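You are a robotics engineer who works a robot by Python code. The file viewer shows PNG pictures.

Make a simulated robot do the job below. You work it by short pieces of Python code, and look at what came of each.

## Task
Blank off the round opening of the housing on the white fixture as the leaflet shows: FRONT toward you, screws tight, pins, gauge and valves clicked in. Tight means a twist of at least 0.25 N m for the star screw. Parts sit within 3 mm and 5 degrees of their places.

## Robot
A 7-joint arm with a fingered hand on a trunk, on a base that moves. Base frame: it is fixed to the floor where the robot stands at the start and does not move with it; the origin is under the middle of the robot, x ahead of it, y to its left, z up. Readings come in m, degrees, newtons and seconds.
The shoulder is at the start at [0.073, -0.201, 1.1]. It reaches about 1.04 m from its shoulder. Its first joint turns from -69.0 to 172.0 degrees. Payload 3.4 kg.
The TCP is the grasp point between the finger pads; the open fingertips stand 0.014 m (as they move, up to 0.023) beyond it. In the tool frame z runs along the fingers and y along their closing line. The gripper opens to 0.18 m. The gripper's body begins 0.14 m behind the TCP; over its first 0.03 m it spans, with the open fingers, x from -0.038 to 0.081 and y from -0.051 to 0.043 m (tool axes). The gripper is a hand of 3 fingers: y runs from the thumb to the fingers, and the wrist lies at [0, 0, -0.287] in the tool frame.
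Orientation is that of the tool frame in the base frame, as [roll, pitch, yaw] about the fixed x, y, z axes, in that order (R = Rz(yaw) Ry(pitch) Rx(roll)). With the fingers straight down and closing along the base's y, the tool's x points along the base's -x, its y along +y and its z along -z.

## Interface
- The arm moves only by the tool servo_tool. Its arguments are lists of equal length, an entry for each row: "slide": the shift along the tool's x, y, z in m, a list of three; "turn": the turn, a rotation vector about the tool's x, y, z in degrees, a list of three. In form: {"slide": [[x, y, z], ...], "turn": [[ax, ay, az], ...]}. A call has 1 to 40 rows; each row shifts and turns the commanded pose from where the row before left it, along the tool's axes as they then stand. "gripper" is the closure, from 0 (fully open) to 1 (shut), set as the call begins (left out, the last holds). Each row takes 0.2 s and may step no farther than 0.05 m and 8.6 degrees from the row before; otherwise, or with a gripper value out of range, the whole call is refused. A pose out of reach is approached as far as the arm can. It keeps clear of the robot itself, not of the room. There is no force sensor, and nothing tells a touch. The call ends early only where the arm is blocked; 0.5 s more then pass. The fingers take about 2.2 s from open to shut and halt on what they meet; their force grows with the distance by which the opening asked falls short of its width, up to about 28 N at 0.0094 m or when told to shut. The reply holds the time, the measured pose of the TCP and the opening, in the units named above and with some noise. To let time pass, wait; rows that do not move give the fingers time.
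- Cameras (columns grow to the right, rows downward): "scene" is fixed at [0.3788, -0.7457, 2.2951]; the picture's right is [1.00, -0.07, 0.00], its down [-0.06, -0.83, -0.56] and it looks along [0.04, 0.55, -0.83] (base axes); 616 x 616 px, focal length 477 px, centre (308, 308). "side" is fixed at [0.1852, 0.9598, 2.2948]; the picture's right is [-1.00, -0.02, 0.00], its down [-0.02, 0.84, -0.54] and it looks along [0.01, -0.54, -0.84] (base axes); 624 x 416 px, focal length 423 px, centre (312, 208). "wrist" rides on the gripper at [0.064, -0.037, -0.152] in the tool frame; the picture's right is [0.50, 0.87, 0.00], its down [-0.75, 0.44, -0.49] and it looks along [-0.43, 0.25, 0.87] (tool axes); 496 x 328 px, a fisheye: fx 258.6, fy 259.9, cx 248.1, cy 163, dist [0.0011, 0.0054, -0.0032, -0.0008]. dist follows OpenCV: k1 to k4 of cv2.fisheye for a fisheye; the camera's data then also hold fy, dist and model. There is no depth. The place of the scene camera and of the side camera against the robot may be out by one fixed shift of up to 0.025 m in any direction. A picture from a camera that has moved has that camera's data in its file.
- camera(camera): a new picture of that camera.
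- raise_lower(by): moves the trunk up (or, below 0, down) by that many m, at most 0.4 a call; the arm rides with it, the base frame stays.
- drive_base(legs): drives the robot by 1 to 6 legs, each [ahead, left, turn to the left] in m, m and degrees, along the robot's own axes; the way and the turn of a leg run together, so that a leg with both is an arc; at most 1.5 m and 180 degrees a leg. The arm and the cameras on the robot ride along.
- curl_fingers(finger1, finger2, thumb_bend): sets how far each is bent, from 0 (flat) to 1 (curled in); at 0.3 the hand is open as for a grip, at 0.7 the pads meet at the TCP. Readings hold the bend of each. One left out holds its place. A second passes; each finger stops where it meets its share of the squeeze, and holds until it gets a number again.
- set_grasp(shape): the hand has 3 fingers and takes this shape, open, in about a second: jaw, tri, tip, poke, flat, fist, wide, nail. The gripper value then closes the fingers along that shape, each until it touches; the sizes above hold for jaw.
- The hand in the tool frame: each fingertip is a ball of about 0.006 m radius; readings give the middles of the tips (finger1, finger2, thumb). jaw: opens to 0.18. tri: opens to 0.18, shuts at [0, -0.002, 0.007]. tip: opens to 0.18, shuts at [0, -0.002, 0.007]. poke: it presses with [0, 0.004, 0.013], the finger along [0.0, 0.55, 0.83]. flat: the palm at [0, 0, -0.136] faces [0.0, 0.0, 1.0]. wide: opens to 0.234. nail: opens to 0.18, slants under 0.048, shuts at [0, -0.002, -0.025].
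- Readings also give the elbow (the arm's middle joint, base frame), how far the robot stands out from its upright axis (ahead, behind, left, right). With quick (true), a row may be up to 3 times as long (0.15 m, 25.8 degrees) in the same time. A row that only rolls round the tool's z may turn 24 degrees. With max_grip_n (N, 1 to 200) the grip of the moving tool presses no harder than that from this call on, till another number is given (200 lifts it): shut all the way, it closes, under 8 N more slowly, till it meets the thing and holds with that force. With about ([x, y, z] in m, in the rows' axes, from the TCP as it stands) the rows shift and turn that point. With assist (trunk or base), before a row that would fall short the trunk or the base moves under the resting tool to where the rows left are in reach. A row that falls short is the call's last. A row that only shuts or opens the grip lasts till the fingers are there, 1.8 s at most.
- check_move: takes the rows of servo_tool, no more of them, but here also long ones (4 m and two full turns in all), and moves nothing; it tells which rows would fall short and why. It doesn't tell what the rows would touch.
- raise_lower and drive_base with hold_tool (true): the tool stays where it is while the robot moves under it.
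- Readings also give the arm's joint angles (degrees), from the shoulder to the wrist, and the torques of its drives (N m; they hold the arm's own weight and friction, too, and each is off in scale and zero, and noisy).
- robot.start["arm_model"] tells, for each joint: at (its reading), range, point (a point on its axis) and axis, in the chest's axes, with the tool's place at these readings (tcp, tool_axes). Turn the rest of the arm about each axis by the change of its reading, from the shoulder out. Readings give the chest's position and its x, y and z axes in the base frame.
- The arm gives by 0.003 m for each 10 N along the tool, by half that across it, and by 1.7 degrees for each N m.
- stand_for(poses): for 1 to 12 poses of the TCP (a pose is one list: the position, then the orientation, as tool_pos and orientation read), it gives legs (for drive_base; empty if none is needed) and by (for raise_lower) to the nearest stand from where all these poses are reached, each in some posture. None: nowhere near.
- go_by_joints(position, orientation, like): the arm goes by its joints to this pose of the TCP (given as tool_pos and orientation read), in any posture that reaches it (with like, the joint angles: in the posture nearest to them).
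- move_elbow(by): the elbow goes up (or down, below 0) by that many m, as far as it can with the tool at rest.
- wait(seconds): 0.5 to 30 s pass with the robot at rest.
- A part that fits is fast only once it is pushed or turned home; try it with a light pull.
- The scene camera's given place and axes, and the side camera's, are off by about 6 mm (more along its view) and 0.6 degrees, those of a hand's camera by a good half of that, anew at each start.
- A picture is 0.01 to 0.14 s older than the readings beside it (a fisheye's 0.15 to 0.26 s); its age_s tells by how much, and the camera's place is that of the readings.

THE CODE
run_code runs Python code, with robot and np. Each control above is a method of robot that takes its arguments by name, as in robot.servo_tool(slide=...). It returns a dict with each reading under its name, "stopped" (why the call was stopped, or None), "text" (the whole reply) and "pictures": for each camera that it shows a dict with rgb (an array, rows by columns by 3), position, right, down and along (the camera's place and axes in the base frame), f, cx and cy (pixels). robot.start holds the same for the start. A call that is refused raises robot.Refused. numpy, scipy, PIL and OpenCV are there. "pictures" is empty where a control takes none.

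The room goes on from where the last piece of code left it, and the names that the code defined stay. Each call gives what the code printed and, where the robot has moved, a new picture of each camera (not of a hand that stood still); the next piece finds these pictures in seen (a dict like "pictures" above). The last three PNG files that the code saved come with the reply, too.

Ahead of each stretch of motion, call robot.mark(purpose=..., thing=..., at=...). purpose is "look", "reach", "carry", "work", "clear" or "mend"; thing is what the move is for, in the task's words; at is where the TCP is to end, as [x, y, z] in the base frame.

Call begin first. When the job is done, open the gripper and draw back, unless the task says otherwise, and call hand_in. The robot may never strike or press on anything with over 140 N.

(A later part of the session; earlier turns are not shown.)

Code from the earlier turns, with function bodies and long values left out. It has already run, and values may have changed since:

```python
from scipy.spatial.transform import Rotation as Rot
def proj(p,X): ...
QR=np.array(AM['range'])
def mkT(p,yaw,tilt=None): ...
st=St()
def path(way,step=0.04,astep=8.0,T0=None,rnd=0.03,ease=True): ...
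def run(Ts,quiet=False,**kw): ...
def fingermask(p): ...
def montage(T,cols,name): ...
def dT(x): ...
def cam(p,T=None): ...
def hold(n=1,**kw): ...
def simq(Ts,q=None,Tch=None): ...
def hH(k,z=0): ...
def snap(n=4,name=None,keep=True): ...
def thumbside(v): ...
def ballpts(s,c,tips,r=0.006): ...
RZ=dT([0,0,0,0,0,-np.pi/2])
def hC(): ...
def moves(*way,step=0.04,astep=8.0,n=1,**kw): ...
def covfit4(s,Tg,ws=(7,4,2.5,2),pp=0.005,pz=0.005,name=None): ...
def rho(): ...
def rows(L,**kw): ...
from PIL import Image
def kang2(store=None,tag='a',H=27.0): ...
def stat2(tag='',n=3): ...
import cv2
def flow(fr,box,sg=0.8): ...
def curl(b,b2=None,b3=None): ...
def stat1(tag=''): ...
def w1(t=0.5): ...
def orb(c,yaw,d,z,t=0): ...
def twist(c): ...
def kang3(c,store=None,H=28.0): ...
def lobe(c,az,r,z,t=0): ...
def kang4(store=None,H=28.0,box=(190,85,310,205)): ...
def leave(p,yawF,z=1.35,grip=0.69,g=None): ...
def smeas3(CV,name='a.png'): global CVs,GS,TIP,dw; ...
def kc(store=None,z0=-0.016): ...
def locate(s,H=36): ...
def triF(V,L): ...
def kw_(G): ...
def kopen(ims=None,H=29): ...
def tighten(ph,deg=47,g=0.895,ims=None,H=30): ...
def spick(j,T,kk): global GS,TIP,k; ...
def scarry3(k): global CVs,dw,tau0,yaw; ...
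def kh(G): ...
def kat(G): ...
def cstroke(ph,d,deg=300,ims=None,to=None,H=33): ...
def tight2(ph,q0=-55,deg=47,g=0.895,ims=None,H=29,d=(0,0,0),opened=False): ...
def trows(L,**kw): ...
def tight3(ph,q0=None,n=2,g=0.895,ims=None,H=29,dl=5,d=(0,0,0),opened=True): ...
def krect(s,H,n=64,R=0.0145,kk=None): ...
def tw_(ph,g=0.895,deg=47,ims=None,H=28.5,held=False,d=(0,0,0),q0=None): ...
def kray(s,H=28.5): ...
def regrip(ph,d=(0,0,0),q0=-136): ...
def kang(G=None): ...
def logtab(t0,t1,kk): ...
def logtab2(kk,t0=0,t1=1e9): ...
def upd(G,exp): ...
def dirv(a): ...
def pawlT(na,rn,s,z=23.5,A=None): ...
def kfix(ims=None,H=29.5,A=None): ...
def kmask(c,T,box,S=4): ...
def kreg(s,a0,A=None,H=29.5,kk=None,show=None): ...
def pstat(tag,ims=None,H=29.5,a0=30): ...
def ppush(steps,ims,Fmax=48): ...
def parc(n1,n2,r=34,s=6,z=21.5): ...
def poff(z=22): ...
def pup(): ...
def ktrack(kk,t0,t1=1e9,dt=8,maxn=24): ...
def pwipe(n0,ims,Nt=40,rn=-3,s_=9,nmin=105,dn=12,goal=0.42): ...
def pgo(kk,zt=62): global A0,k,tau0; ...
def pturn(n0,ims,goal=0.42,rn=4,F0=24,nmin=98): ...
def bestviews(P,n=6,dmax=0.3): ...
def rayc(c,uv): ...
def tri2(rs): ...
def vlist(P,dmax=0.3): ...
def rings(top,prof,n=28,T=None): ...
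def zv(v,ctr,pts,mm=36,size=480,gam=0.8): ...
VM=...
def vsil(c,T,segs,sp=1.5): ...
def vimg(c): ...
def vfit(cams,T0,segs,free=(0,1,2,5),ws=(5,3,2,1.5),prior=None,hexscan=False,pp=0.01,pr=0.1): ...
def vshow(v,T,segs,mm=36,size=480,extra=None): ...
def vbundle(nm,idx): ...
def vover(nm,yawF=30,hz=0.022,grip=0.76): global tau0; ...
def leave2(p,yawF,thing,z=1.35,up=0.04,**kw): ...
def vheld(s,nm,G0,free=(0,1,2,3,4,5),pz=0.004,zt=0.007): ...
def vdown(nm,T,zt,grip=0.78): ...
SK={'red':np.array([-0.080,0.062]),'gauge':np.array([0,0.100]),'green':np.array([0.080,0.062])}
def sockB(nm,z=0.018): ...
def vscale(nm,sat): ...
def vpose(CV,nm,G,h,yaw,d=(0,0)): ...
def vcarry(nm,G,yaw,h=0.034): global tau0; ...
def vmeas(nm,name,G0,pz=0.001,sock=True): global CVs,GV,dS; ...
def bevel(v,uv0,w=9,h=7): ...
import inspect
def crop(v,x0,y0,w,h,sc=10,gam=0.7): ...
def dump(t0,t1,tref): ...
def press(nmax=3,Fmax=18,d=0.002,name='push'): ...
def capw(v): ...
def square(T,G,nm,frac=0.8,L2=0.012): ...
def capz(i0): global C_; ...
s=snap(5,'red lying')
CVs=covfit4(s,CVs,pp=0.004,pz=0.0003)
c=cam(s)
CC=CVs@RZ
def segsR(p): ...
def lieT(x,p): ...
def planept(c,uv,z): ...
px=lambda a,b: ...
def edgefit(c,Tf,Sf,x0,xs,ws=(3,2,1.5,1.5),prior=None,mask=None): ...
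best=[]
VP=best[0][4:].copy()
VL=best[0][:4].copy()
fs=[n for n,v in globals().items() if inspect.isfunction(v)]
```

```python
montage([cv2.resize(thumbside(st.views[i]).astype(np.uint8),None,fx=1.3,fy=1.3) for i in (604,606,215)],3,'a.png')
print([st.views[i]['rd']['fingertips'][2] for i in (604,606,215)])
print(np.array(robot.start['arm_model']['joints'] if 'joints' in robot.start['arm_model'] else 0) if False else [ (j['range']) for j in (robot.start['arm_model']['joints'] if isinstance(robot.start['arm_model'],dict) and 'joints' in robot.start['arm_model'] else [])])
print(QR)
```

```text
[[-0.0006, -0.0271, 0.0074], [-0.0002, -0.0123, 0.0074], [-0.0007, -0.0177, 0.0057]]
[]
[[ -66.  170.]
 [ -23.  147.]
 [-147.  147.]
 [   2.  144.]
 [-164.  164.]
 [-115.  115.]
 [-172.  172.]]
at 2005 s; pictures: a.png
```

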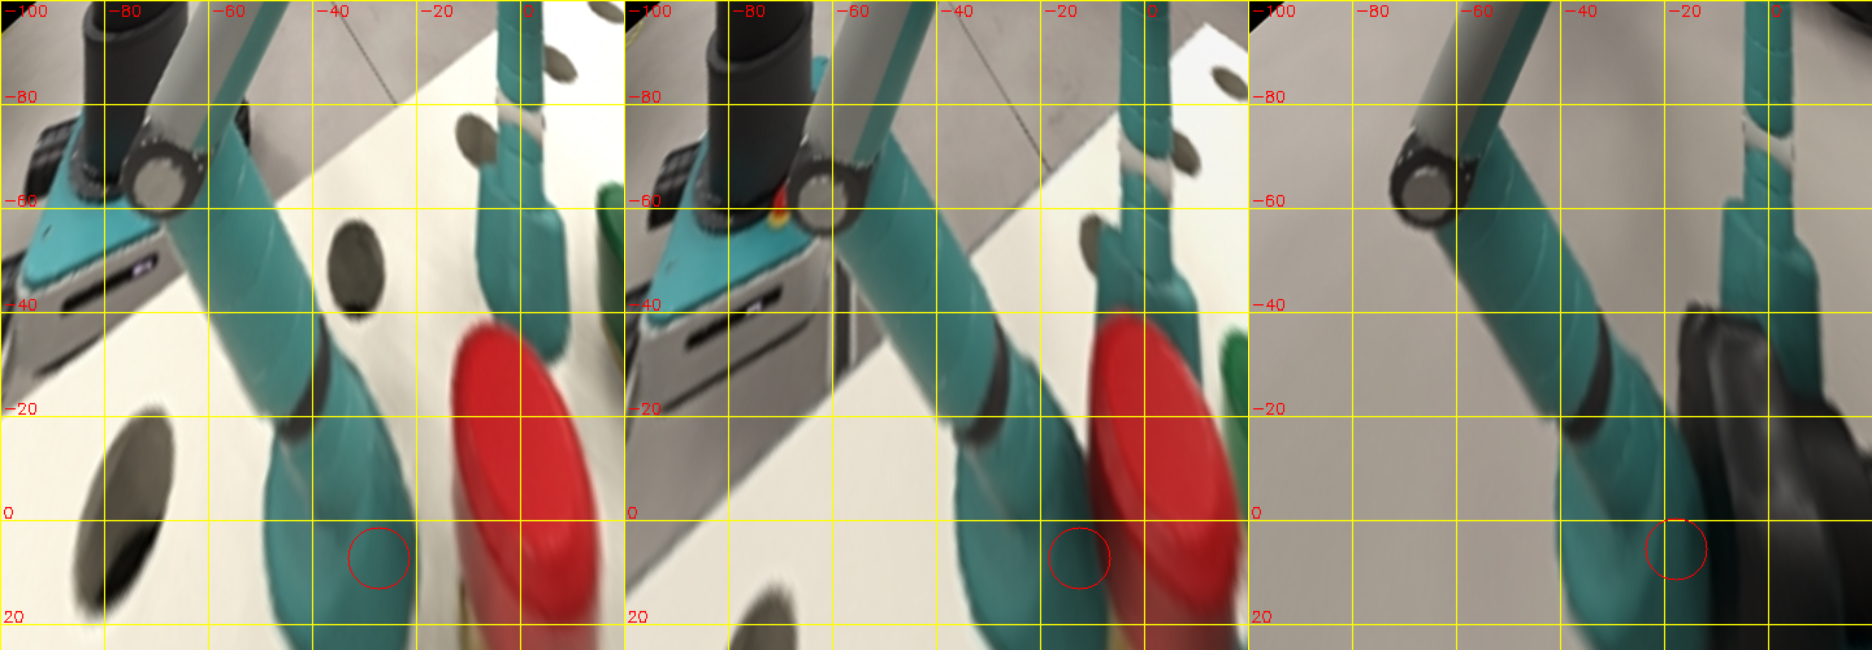

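```python
B_=np.array([np.r_[r['bend'],np.hypot(*np.array(r['fingertips'])[:,:2].T)*1000] for r in st.log if r.get('shape')=='jaw' and 'bend' in r and abs(np.array(r['fingertips'])[:,2]-0.007).max()<0.001 and 0.5<min(r['bend']) and max(r['bend'])<0.69])
BF=[np.polyfit(B_[:,3+j],B_[:,j],1) for j in range(3)]; print(BF,len(B_))
def bendr(j,r): return float(np.polyval(BF[j],r))
def fspheres(r3):
    "finger model: spheres (tool mm, radius)"
    out=[]
    for az,r in zip((30,150,-90),r3):
        kr=58+0.55*(r-12); prof=[(r,7,6),(r+2.5,2,7.8),(r+5,-3.5,9.5),(r+8,-9,11.5),(r+12,-19,8),(r+15,-28,7.5)]
        prof+=[((r+15)*(1-a)+kr*a,-28*(1-a)-66*a,7.5+4*(a==1)) for a in (.25,.5,.75,1)]+[(kr*(1-a)+32*a,-66*(1-a)-150*a,11) for a in (.2,.4,.6,.8,1)]
        out+=[[q*np.cos(np.radians(az)),q*np.sin(np.radians(az)),z,rr] for q,z,rr in prof]
    out+=[[0,0,z,46] for z in (-186,-220,-260)]+[[64,-37,-165,25]]
    return np.array(out,float)
def obst(extra=()):
    O=[('knob%d'%kk,hH(kk)[:2]*1000,19.7,27,38) for kk in (1,3,5,7,9,11)]+[('hub%d'%kk,hH(kk)[:2]*1000,12,0,27) for kk in (1,3,5,7,9,11)]
    O+=[('pin',np.array([x,0.]),6.5,0,45) for x in (-168,168)]+[('sock '+n,SK[n]*1000,11.5,0,18) for n in SK]+[('hfoot',np.array([x,0.]),7,0,55) for x in (-60,60)]+[('hbar',np.array([x,0.]),7,42,56) for x in range(-55,56,5)]+[('cover',np.zeros(2),192,-20,0)]
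    return O+list(extra)
def clear(T,r3,extra=(),n=4,sph=None):
    S=fspheres(r3) if sph is None else sph; Tc=np.linalg.inv(CC)@T; P=S[:,:3]@Tc[:3,:3].T+Tc[:3,3]*1000; res=[]
    for nm,c0,R,z0,z1 in obst(extra):
        dr=np.linalg.norm(P[:,:2]-c0,axis=1)-R; dz=np.maximum(z0-P[:,2],P[:,2]-z1); d=np.where((dr>0)&(dz>0),np.hypot(dr,dz),np.maximum(dr,dz))-S[:,3]; j=d.argmin(); res.append((round(float(d[j]),1),nm,int(j)))
    return sorted(res)[:n]
def vframe(x):
    hd=np.radians(x[2]); a=np.array([np.cos(hd),np.sin(hd),0]); return np.r_[x[0],x[1],0.],a,np.array([-a[1],a[0],0])
def poseA(x,s0=41,tc=9.5,z=10.2,lean=10,dyaw=0):
    o,a,rt=vframe(x); T=mkT([0,0,0],x[2]+180+dyaw); Q=Rot.from_rotvec(np.cross([0,0,1],a)*np.radians(lean)).as_matrix(); T[:3,:3]=Q@T[:3,:3]
    T[:3,3]=(o+a*s0+rt*tc+[0,0,z])/1000-T[:3,:3]@[0,0,0.007]; return CC@T
TA=poseA(VL); Gv=np.linalg.inv(TA)@CC@lieT(VL,VP); print('top',(Gv[:3,3]*1000).round(1),'tip',((Gv@[0,0,-0.069,1])[:3]*1000).round(1))
print(clear(TA,(20,20,28.5))); print(clear(TA,(14.6,10.8,24.4))); print(clear(TA,(10.8,14.6,24.4)))
for q in [(870,330),(560,490),(275,300),(905,60)]: p=planept(c,px(*q),33); print(p.round(1),(p[:2]-hH(5)[:2]*1000).round(1))
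def up(T,d): T=T.copy(); T[:3,3]+=CC[:3,2]*d; return T
print(simq(path([up(st.T,0.03),up(TA,0.032),TA]))[[0,-1]].round(1))
```

```text
[array([-0.0044,  0.7285]), array([-0.0044,  0.7291]), array([-0.0043,  0.7222])] 320
top [40.9 -9.5 11.3] tip [-27.7  -9.5   4. ]
[(1.2, 'cover', 15), (2.3, 'knob5', 33), (2.3, 'sock red', 1), (2.9, 'hfoot', 23)]
[(0.8, 'sock red', 2), (2.6, 'cover', 15), (2.6, 'knob5', 33), (6.4, 'hfoot', 23)]
[(0.3, 'sock red', 2), (2.0, 'cover', 15), (2.6, 'knob5', 33), (4.8, 'hfoot', 23)]
[-128.3   91.4   33. ] [17.2  7.4]
[-129.2   70.9   33. ] [ 16.3 -13.1]
[-148.    62.6   33. ] [ -2.5 -21.4]
[-141.4  101.1   33. ] [ 4.1 17.1]
[[103.   32.2 -91.8  69.1 -88.5  86.5 -81.9   0.    0.2  -0.3   1.5]
 [101.5  32.6 -93.4  78.3 -97.2  78.6 -47.9   0.    0.2  -0.3   1.5]]
at 2005 s; pictures: none, as the robot has not moved
```

```python
def over(s,P,sc=3,box=None,gam=0.8):
    I=np.clip((s['rgb']/255.)**gam*255,0,255).astype(np.uint8); x0,y0,w,h=box or (0,0,496,328)
    im=np.array(Image.fromarray(I[y0:y0+h,x0:x0+w]).resize((w*sc,h*sc),Image.BICUBIC))
    for p in proj(cam(s),P): cv2.circle(im,tuple(np.round((p-[x0,y0]+.5)*sc-.5).astype(int).tolist()),1,(255,0,255),-1)
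    return im
def obpts(names=None):
    P=[]
    for nm,c0,R,z0,z1 in obst():
        if nm[:3] in('cov','hub','hba'): continue
        for z in (z0,z1): P.append(rings(np.r_[c0,z]/1000,[(0,R)],24))
    P=np.vstack(P); return P@CC[:3,:3].T+CC[:3,3]
Image.fromarray(over(s,obpts(),4,(20,0,440,328))).save('a.png')
```

```text
at 2005 s; pictures: a.png
```

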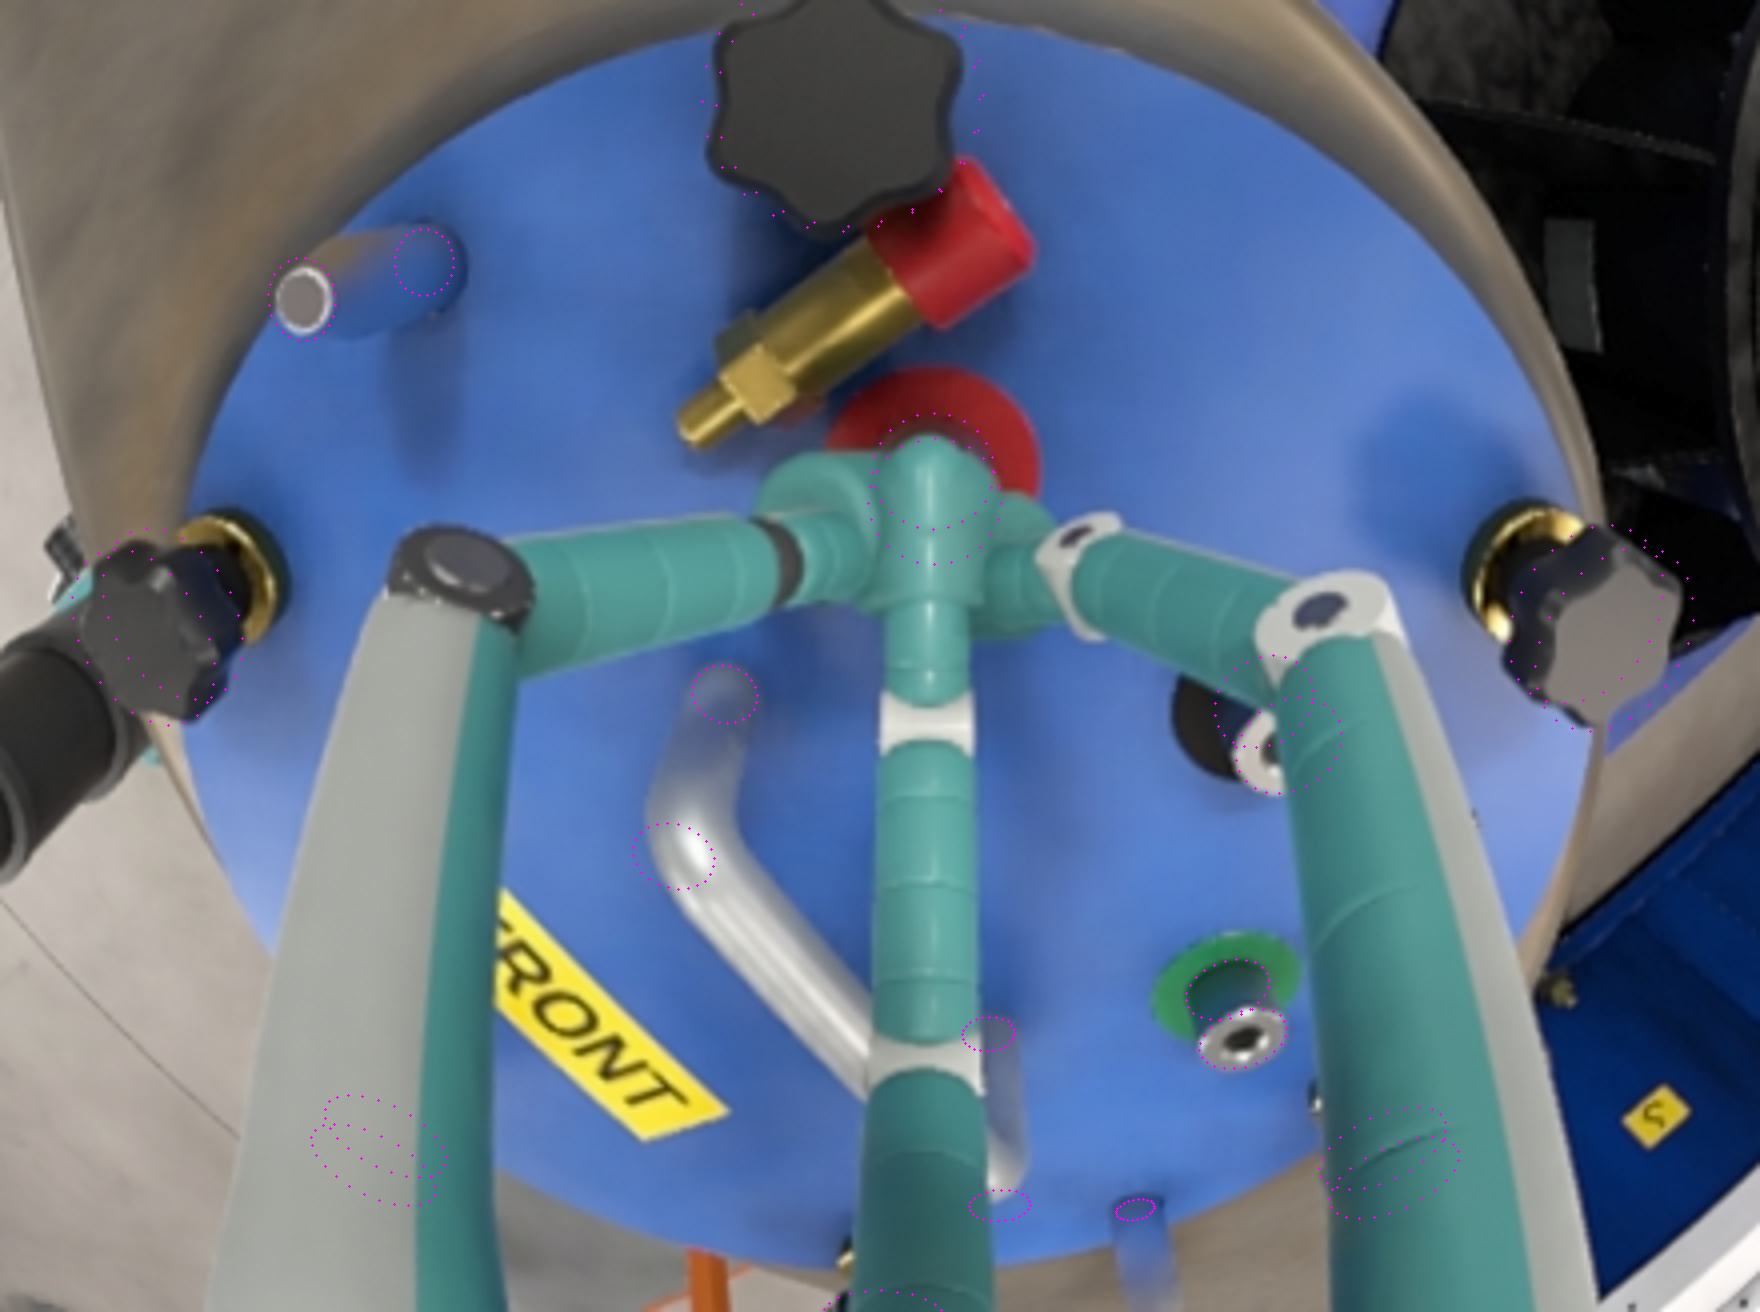

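```python
TA=poseA(VL,s0=42.5,tc=10)
robot.mark(purpose='mend',thing='red valve',at=[round(float(x),3) for x in TA[:3,3]])
run([up(st.T,0.010),up(st.T,0.028)],quiet=True)
Th=up(TA,0.030)
moves(up(TA,0.045),Th,gripper=0.84,max_grip_n=200,step=0.02,n=1)
curl(bendr(0,20),bendr(1,20),bendr(2,29)); tau0=np.array(st.r['joint torques']); stat1()
def lymeas(name,x0,T0=None):
    global CVs,CC,VL
    s=snap(4,name); CVs=covfit4(s,CVs,pp=0.004,pz=0.0003); CC=CVs@RZ; c=cam(s); km=fingermask(c).astype(np.uint8).copy()
    for kk in (5,7,9): cv2.fillPoly(km,[cv2.convexHull(proj(c,rings(np.r_[hH(kk)[:2],0.040],[(0,21),(13,21)])@CC[:3,:3].T+CC[:3,3]).round().astype(np.int32))],1)
    x=edgefit(c,lambda y:CC@lieT(np.r_[y,30],VP),lambda y:segsR(VP),np.array(x0[:3],float),np.r_[3,3,5.],ws=(5,3,2,1.5),mask=km); VL=np.r_[x,30]; print('lies',VL.round(1),edgefit.info)
    Tv=CC@lieT(VL,VP); tips=ballpts(s,c,s['rd']['fingertips']); Image.fromarray(vshow(s,Tv,segsR(VP),55,1000,tips)).save('a.png'); G=np.linalg.inv(s['T'])@Tv; print(' top in tool',(G[:3,3]*1000).round(1),'tip',((G@[0,0,-0.069,1])[:3]*1000).round(1)); return s,G
s,G=lymeas('lying hover',VL)
```

```text
2009.3 q7 -47.5 t7 0.01 F [0. 0. 0.] pos [ 39.9 -26.2  38.8] rho [19.1 20.  31.1] az [ 2. -1.  0.] z [7.4 8.1 6.3]
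  cover [0.9 0.7 2. ] turn -0.27 n [114, 0, 0] med 0.14
lies [-118.5   97.7  -83.9   30. ] (200, 0.12)
 top in tool [ 36.  -10.2  39.4] tip [-32.7 -10.1  32.4]
at 2009 s; pictures: scene, wrist, side, a.png
```

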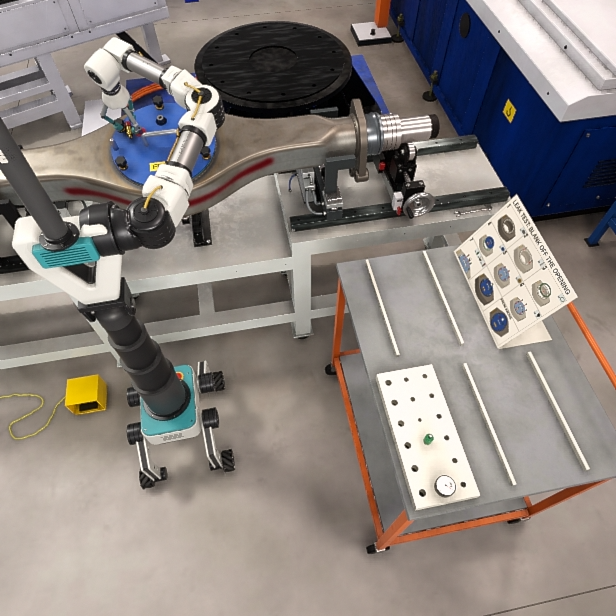

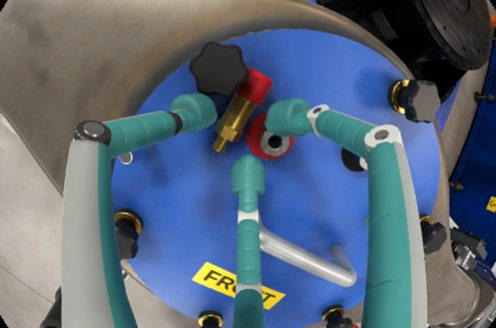

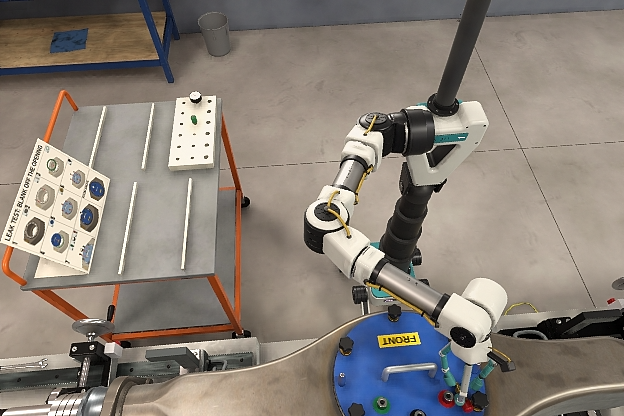

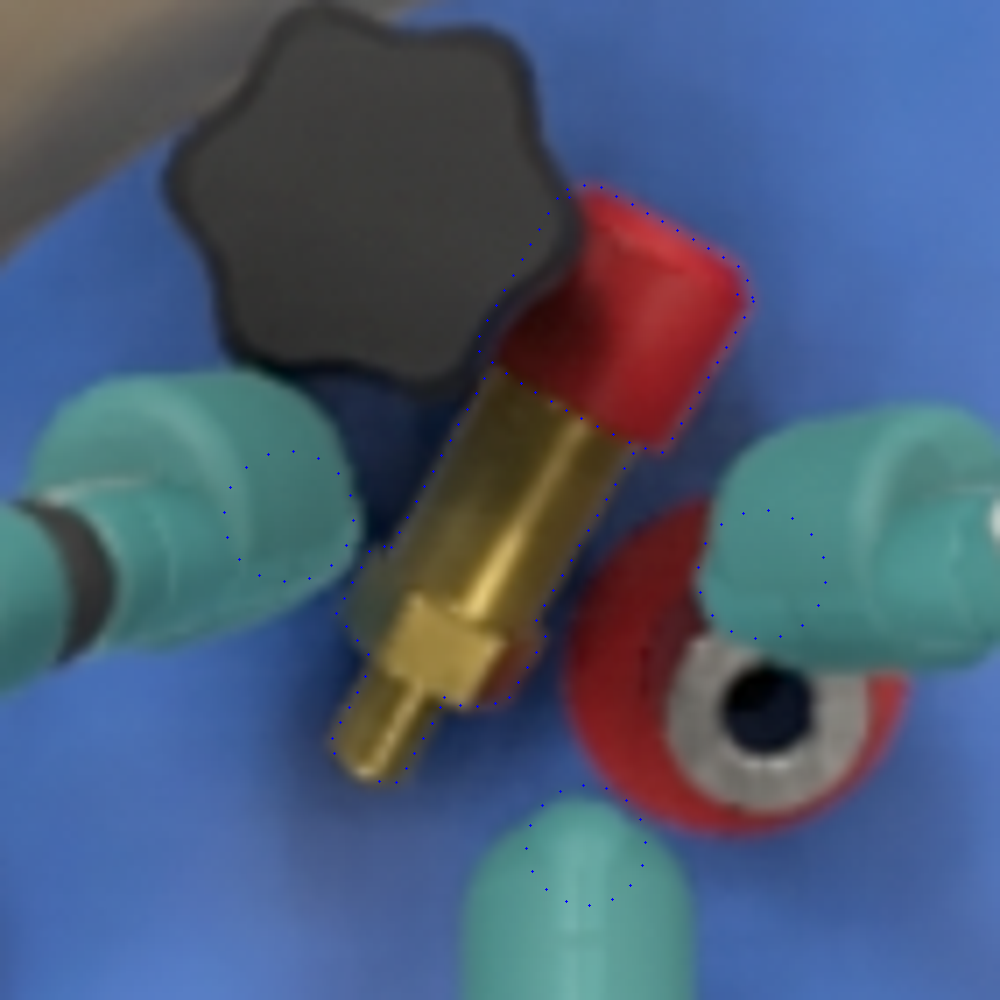

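```python
TA=poseA(VL,s0=42.5,tc=10.3)
run([up(TA,d) for d in (0.022,0.014,0.008,0.004,0.004,0.004)],quiet=True); stat1()
s,G=lymeas('lying low',VL)
print(clear(s['T'],rho())); Tc=np.linalg.inv(CC)@s['T']; print('balls in cover',((np.array(st.r['fingertips'])@Tc[:3,:3].T+Tc[:3,3])*1000).round(1))
```

```text
2010.6 q7 -47.2 t7 0.11 F [ 0.2 -0.3  1.4] pos [ 39.2 -27.5  14.9] rho [19.1 20.  31.1] az [ 2. -1.  0.] z [7.4 8.1 6.3]
  cover [ 0.4  1.  -0.1] turn -0.27 n [98, 0, 0] med 0.16
lies [-118.5   97.7  -83.8   30. ] (221, 0.18)
 top in tool [ 40.9 -10.6  17.3] tip [-27.7 -10.5  10.3]
[(2.5, 'sock red', 0), (2.8, 'knob5', 33), (4.5, 'hfoot', 22), (7.3, 'cover', 15)]
balls in cover [[ -95.3   74.1   18.6]
 [ -91.5   41.5   12.2]
 [-134.4   53.6   17. ]]
at 2011 s; pictures: scene, wrist, side, a.png
```

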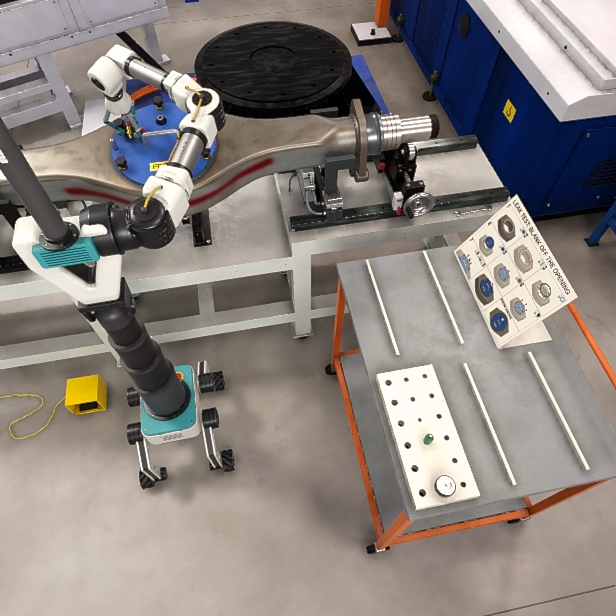

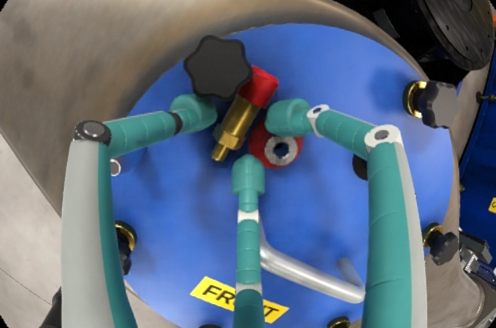

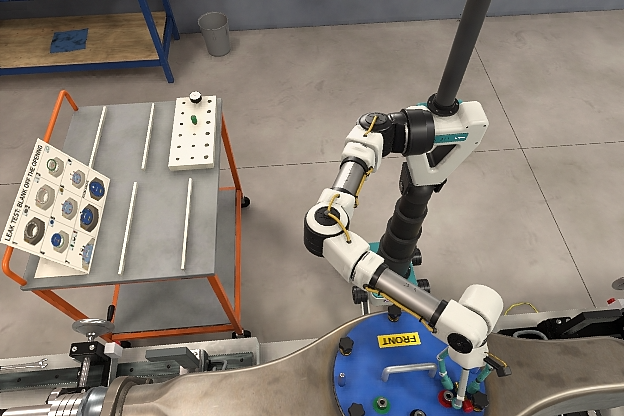

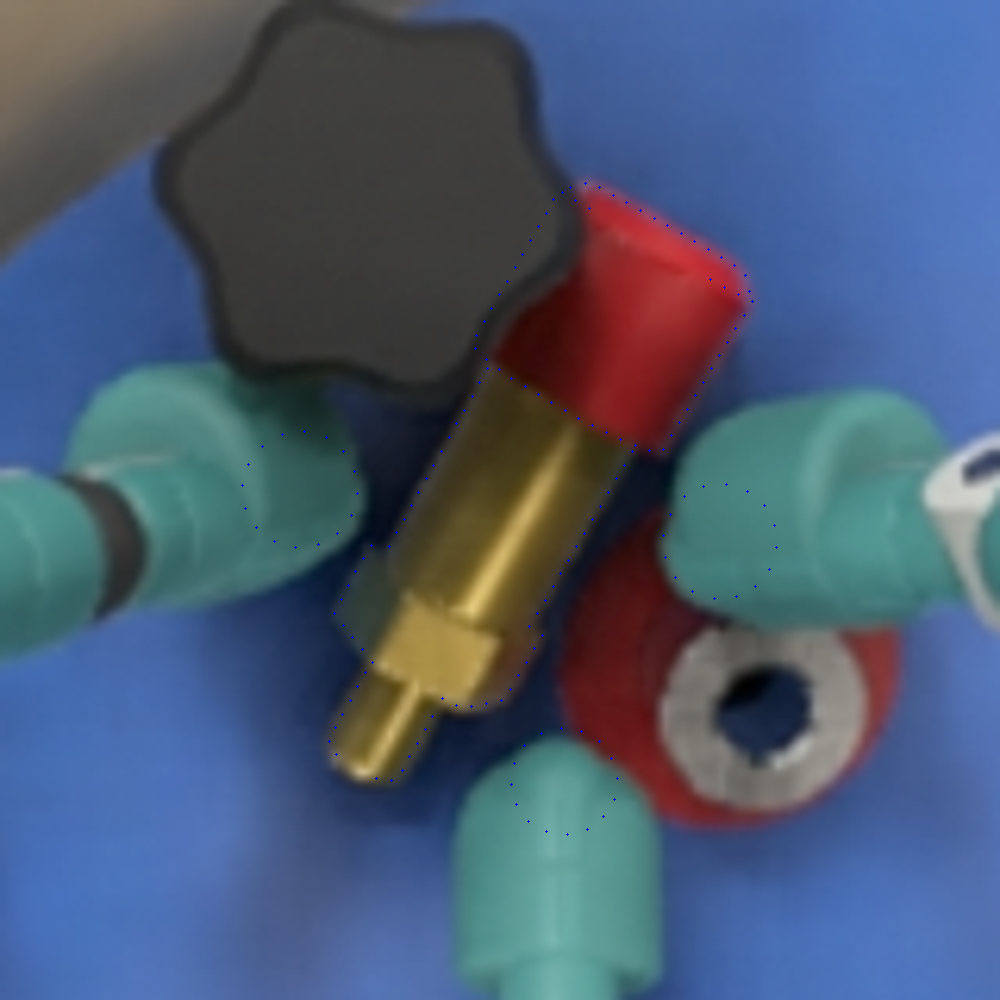

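```python
o,a_,rt=vframe(VL)
rows([(np.r_[-rt[:2]*0.0004,-0.0035],0),((0,0,-0.0028),0),((0,0,0),0)],max_grip_n=6); stat1('down')
curl(bendr(0,8.0),bendr(1,11.0),bendr(2,20)); stat1('shut'); print(st.r['bend'])
hold(2,quiet=True); stat1()
s,G=lymeas('lying grip',VL)
Tc=np.linalg.inv(CC)@s['T']; print('balls in cover',((np.array(st.r['fingertips'])@Tc[:3,:3].T+Tc[:3,3])*1000).round(1),(np.array(st.r['fingertips'])*1000).round(1))
```

```text
down 2011.4 q7 -47.2 t7 -0.06 F [ 0.3 -0.5  1. ] pos [ 39.8 -26.2   9.7] rho [19.1 20.  31.1] az [ 2. -1.  0.] z [7.4 8.1 6.3]
shut 2013.4 q7 -47.3 t7 0.04 F [-0.3  0.3  3.5] pos [ 39.9 -26.7   8.2] rho [ 8.9 12.3 22.7] az [ 4. -3.  0.] z [8.6 8.  8.3]
[0.68, 0.67, 0.63]
 2014.5 q7 -47.3 t7 0.03 F [-0.6  0.2 -0.5] pos [ 40.  -26.8   7.9] rho [10.8 11.8 22.7] az [ 7. -1.  0.] z [7.8 8.  8.3]
  cover [0.7 0.6 0.9] turn -0.27 n [94, 0, 0] med 0.07
lies [-116.    96.1  -85.8   30. ] (78, 0.22)
 top in tool [40.6 -7.5  9.9] tip [-28.   -9.9   2.7]
balls in cover [[ -98.7   65.9    9.6]
 [ -97.2   47.6    6.2]
 [-126.9   54.5    7.7]] [[  8.6   6.5   7.8]
 [-10.1   6.1   8. ]
 [  0.  -22.7   8.3]]
at 2016 s; pictures: scene, wrist, side, a.png
```

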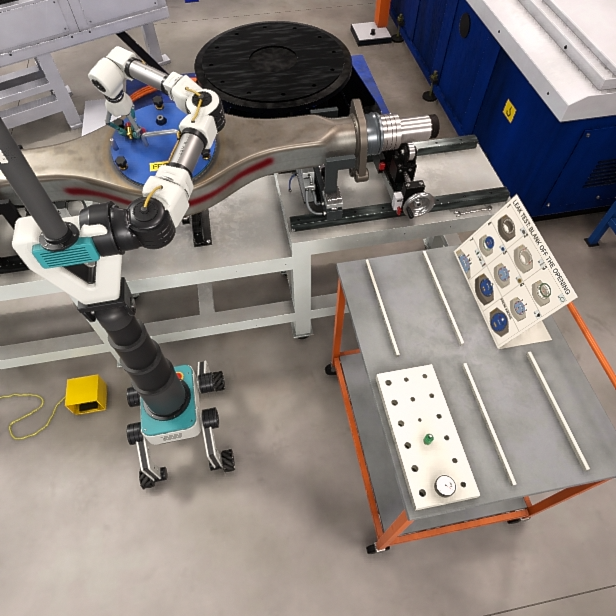

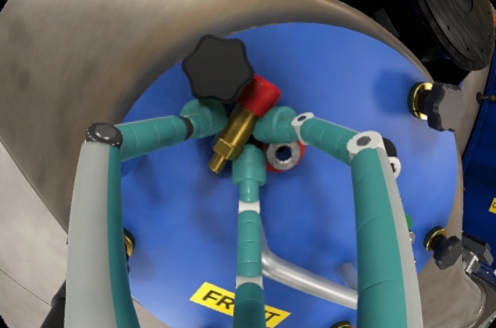

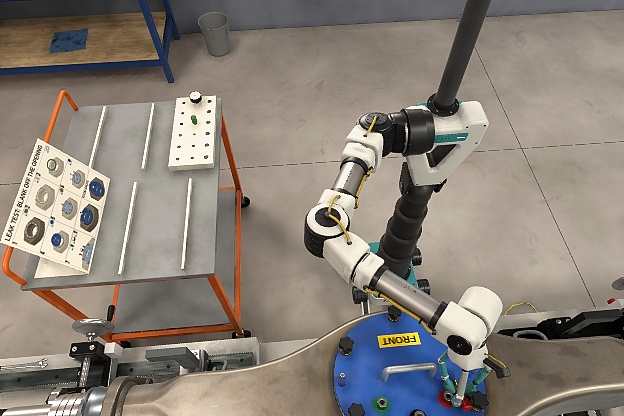

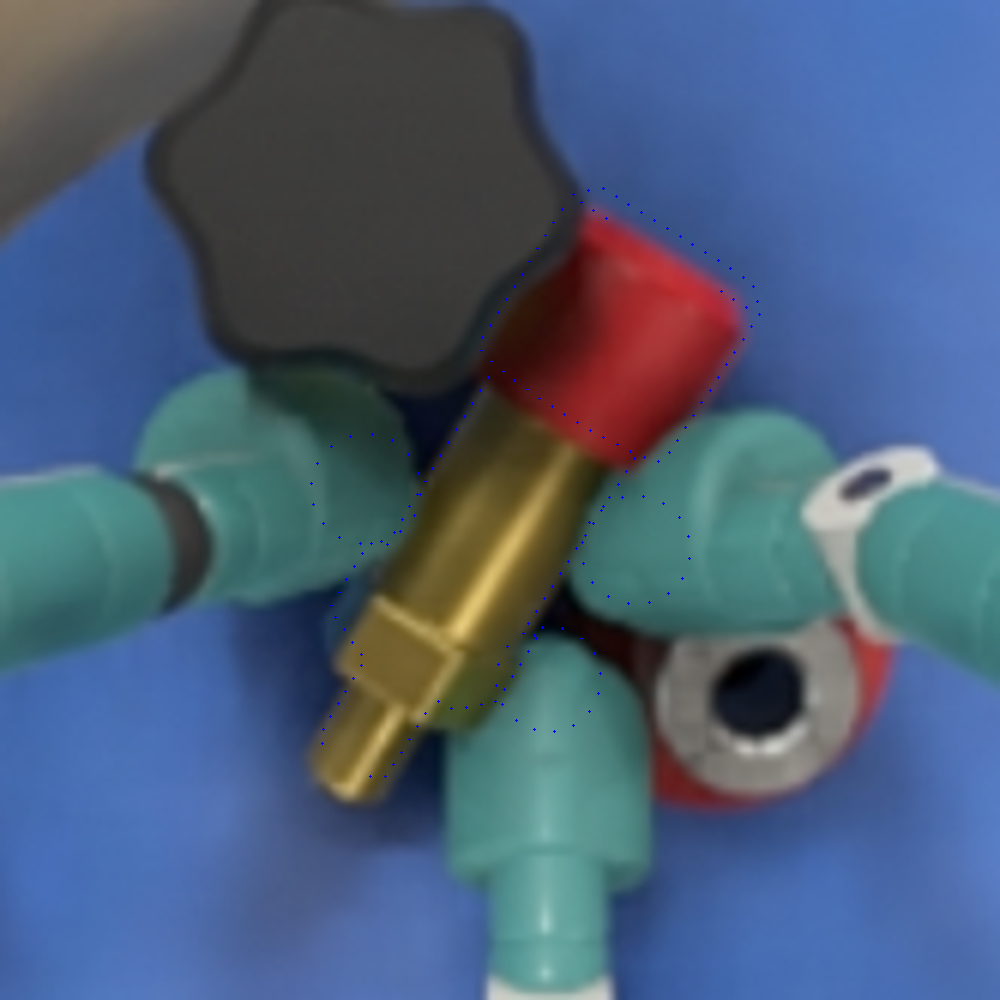

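```python
def freefit(s,T0,segs,ws=(6,4,2.5,1.5),km=None,sig=(4,4,4,8,8,30),prior=None,spins=(0,)):
    c=cam(s); Tf=lambda y:T0@dT(np.r_[y[:3]/1000,np.radians(y[3:])]); best=None
    for sp in spins:
        y=edgefit(c,Tf,lambda y:segs,np.r_[0,0,0,0,0,sp*1.],np.array(sig,float),ws=ws,mask=km,prior=None if prior is None else (lambda y:prior(Tf(y))))
        sc=edgefit.info[0]/(0.1+edgefit.info[1])
        if best is None or sc>best[0]: best=(sc,y,edgefit.info)
    freefit.info=best[2]; return Tf(best[1])
def knobmask(s,ks=(5,7,9)):
    c=cam(s); km=fingermask(c).astype(np.uint8).copy()
    for kk in ks: cv2.fillPoly(km,[cv2.convexHull(proj(c,rings(np.r_[hH(kk)[:2],0.040],[(0,21),(13,21)])@CC[:3,:3].T+CC[:3,3]).round().astype(np.int32))],1)
    return km
def vrep(s,T):
    G=np.linalg.inv(s['T'])@T; Tc=np.linalg.inv(CC)@T; print(' in tool: top',(G[:3,3]*1000).round(1),'tip',((G@[0,0,-0.069,1])[:3]*1000).round(1),' in cover: top',(Tc[:3,3]*1000).round(1),'tip',((Tc@[0,0,-0.069,1])[:3]*1000).round(1),freefit.info); return G
Tv=freefit(s,CC@lieT(VL+[0,-3,0,0],VP),segsR(VP),km=knobmask(s),spins=(-15,0,15)); G=vrep(s,Tv)
im1=vshow(s,Tv,segsR(VP),55,800)
def turnabout(T,P,deg,ax=None):
    ax=CC[:3,2] if ax is None else ax; Q=Rot.from_rotvec(ax*np.radians(deg)).as_matrix(); T2=T.copy(); T2[:3,:3]=Q@T[:3,:3]; T2[:3,3]=P+Q@(T[:3,3]-P); return T2
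def vsph(G):
    return np.array([np.r_[(G@[0,0,-z/1000,1])[:3]*1000,r] for z,r in ((6,11.7),(11,11.7),(16,11.7),(28,9),(38,9),(50,10.8),(64,4.5))])
P0=(Tv@[0,0,-0.045,1])[:3]; way=[up(turnabout(st.T,P0,a),d) for a,d in ((-2,0.003),(-6,0.007),(-10,0.013),(-13,0.022),(-15,0.034))]
for T in way: print(clear(T,rho(),n=3),clear(T,None,sph=vsph(G),n=2))
Image.fromarray(im1).save('a.png')
```

```text
in tool: top [38.4 -7.7  9.1] tip [-30.  -10.2   0. ]  in cover: top [-116.    93.8   13.5] tip [-111.1   25.1   10.7] (153, 0.14)
[(-0.4, 'sock red', 1), (3.2, 'knob5', 33), (4.2, 'cover', 15)] [(3.6, 'cover', 5), (4.2, 'knob5', 0)]
[(-0.1, 'sock red', 1), (1.9, 'knob5', 33), (8.2, 'cover', 15)] [(4.0, 'knob5', 1), (7.6, 'cover', 5)]
[(0.6, 'knob5', 33), (1.9, 'sock red', 0), (11.0, 'hub5', 33)] [(4.8, 'knob5', 1), (11.9, 'sock red', 2)]
[(2.7, 'knob5', 33), (9.4, 'sock red', 0), (14.5, 'hub5', 31)] [(6.3, 'knob5', 2), (15.1, 'sock red', 2)]
[(8.1, 'knob5', 31), (20.6, 'hub5', 30), (20.9, 'sock red', 0)] [(9.3, 'knob5', 2), (21.6, 'hub5', 2)]
at 2016 s; pictures: a.png
```

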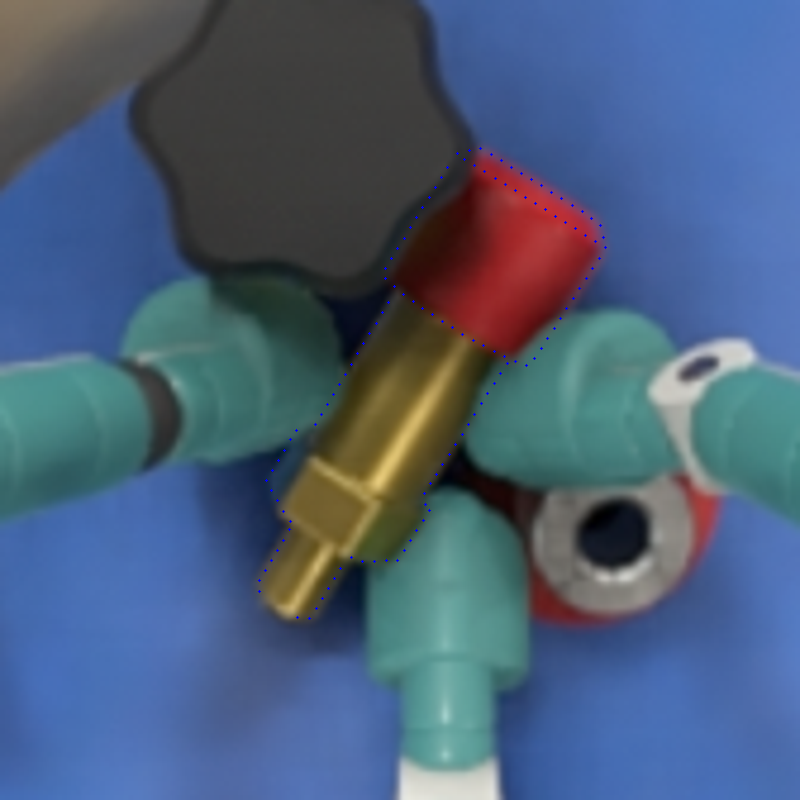

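```python
TG=st.T.copy(); Ggrip=G.copy()
def sh(T,d): T=T.copy(); T[:3,3]+=CC[:3,:3]@np.array(d,float)/1000; return T
way=[sh(turnabout(TG,P0,a),d) for a,d in ((0,(0,0,3)),(-2,(0,-0.5,7)),(-4,(0.5,-1.5,13)),(-6,(1.5,-3,22)),(-9,(3,-6,36)),(-12,(4,-9,52)))]
for T in way: print(clear(T,rho(),n=2),clear(T,None,sph=vsph(G),n=1))
robot.mark(purpose='mend',thing='red valve',at=[round(float(x),3) for x in way[-1][:3,3]])
run(way+[way[-1]]*2,quiet=True); stat1()
s=snap(3,'ly lifted'); Tv=freefit(s,s['T']@G,segsR(VP),spins=(0,)); G=vrep(s,Tv); Image.fromarray(vshow(s,Tv,segsR(VP),55,800)).save('a.png')
```

```text
[(0.4, 'sock red', 1), (3.9, 'knob5', 33)] [(3.3, 'knob5', 0)]
[(0.9, 'sock red', 1), (3.7, 'knob5', 33)] [(1.8, 'knob5', 0)]
[(2.8, 'sock red', 0), (4.1, 'knob5', 33)] [(1.8, 'knob5', 0)]
[(7.3, 'knob5', 33), (9.5, 'sock red', 0)] [(4.1, 'knob5', 0)]
[(15.5, 'knob5', 31), (22.8, 'sock red', 0)] [(10.7, 'knob5', 0)]
[(26.4, 'hfoot', 18), (26.9, 'knob5', 30)] [(23.8, 'knob5', 1)]
 2017.7 q7 -33.6 t7 0.12 F [-0.4  0.2  0.9] pos [ 46.5 -38.8  61.6] rho [ 9.3 11.8 22.2] az [ 2. -1. -1.] z [7.9 8.  6.6]
 in tool: top [40.7 -9.7  9.7] tip [-28.2  -5.2   9.6]  in cover: top [-104.2   87.1   65.4] tip [-106.9   19.1   53.5] (106, 0.32)
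at 2018 s; pictures: scene, wrist, side, a.png
```

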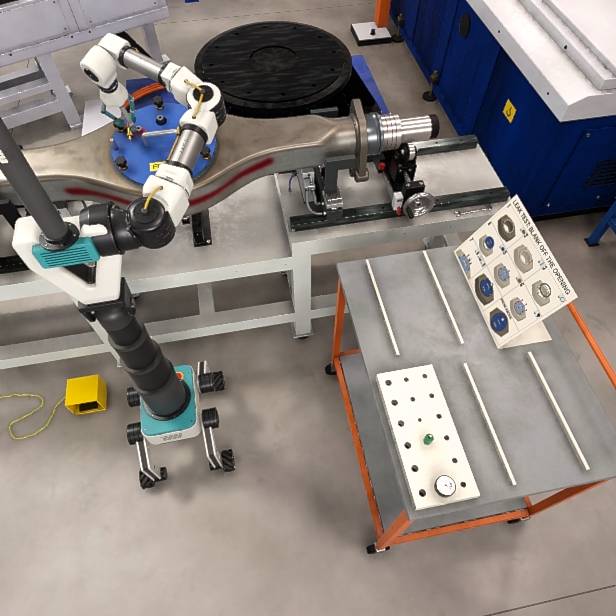

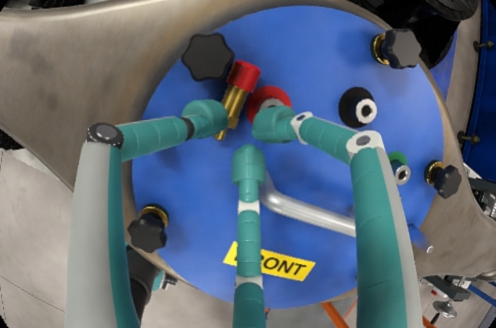

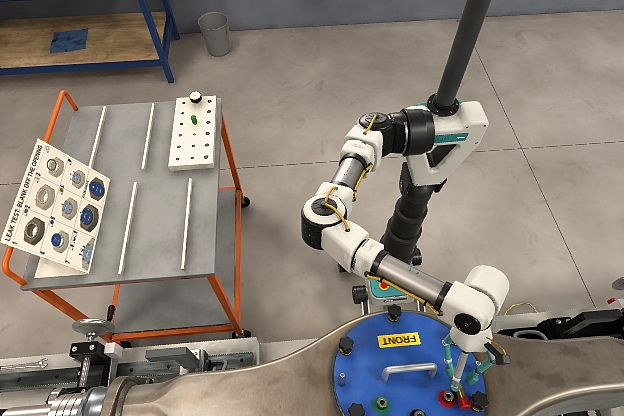

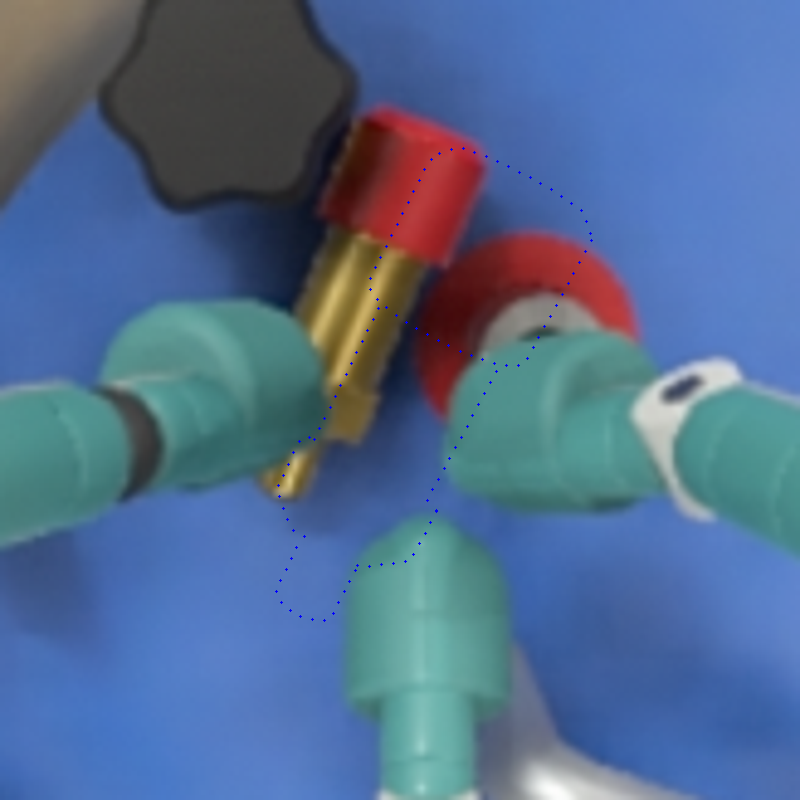

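```python
s,G=lymeas('lying again',[-116,94,-85,30])
s,G=lymeas('lying again',VL)
for lean in (10,6):
  for s0 in (38,40,42):
    TA=poseA(VL,s0=s0,tc=9.5,lean=lean); print(lean,s0,clear(TA,(19,20,29),n=3),clear(TA,(9,11,19),n=3))
```

```text
cover [1.7 1.3 0.8] turn -0.26 n [159, 0, 12] med 0.06
lies [-113.1   91.1  -89.5   30. ] (170, 0.21)
 top in tool [ 35.4 -19.7  62.1] tip [-32.7 -11.8  54.8]
  cover [1.7 1.3 0.7] turn -0.26 n [159, 0, 12] med 0.05
lies [-113.1   91.1  -89.5   30. ] (171, 0.23)
 top in tool [ 35.4 -19.7  62.1] tip [-32.7 -11.8  54.8]
10 38 [(-3.9, 'sock red', 1), (1.2, 'cover', 15), (3.2, 'knob5', 33)] [(-2.7, 'sock red', 2), (2.5, 'cover', 15), (5.9, 'knob5', 33)]
10 40 [(-4.9, 'sock red', 1), (1.2, 'cover', 15), (4.0, 'hfoot', 22)] [(-2.8, 'sock red', 2), (2.5, 'cover', 15), (7.6, 'hfoot', 23)]
10 42 [(-5.8, 'sock red', 1), (1.2, 'cover', 15), (4.0, 'hfoot', 22)] [(-2.6, 'sock red', 2), (2.5, 'cover', 15), (7.8, 'hfoot', 23)]
6 38 [(-3.6, 'sock red', 1), (2.1, 'knob5', 33), (2.4, 'cover', 15)] [(-3.1, 'sock red', 2), (3.2, 'cover', 15), (4.9, 'knob5', 33)]
6 40 [(-4.7, 'sock red', 1), (2.4, 'cover', 15), (4.0, 'knob5', 33)] [(-3.3, 'sock red', 2), (3.2, 'cover', 15), (6.7, 'knob5', 33)]
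6 42 [(-5.6, 'sock red', 1), (2.4, 'cover', 15), (4.9, 'hfoot', 22)] [(-3.2, 'sock red', 2), (3.2, 'cover', 15), (8.6, 'knob5', 33)]
at 2018 s; pictures: a.png
```

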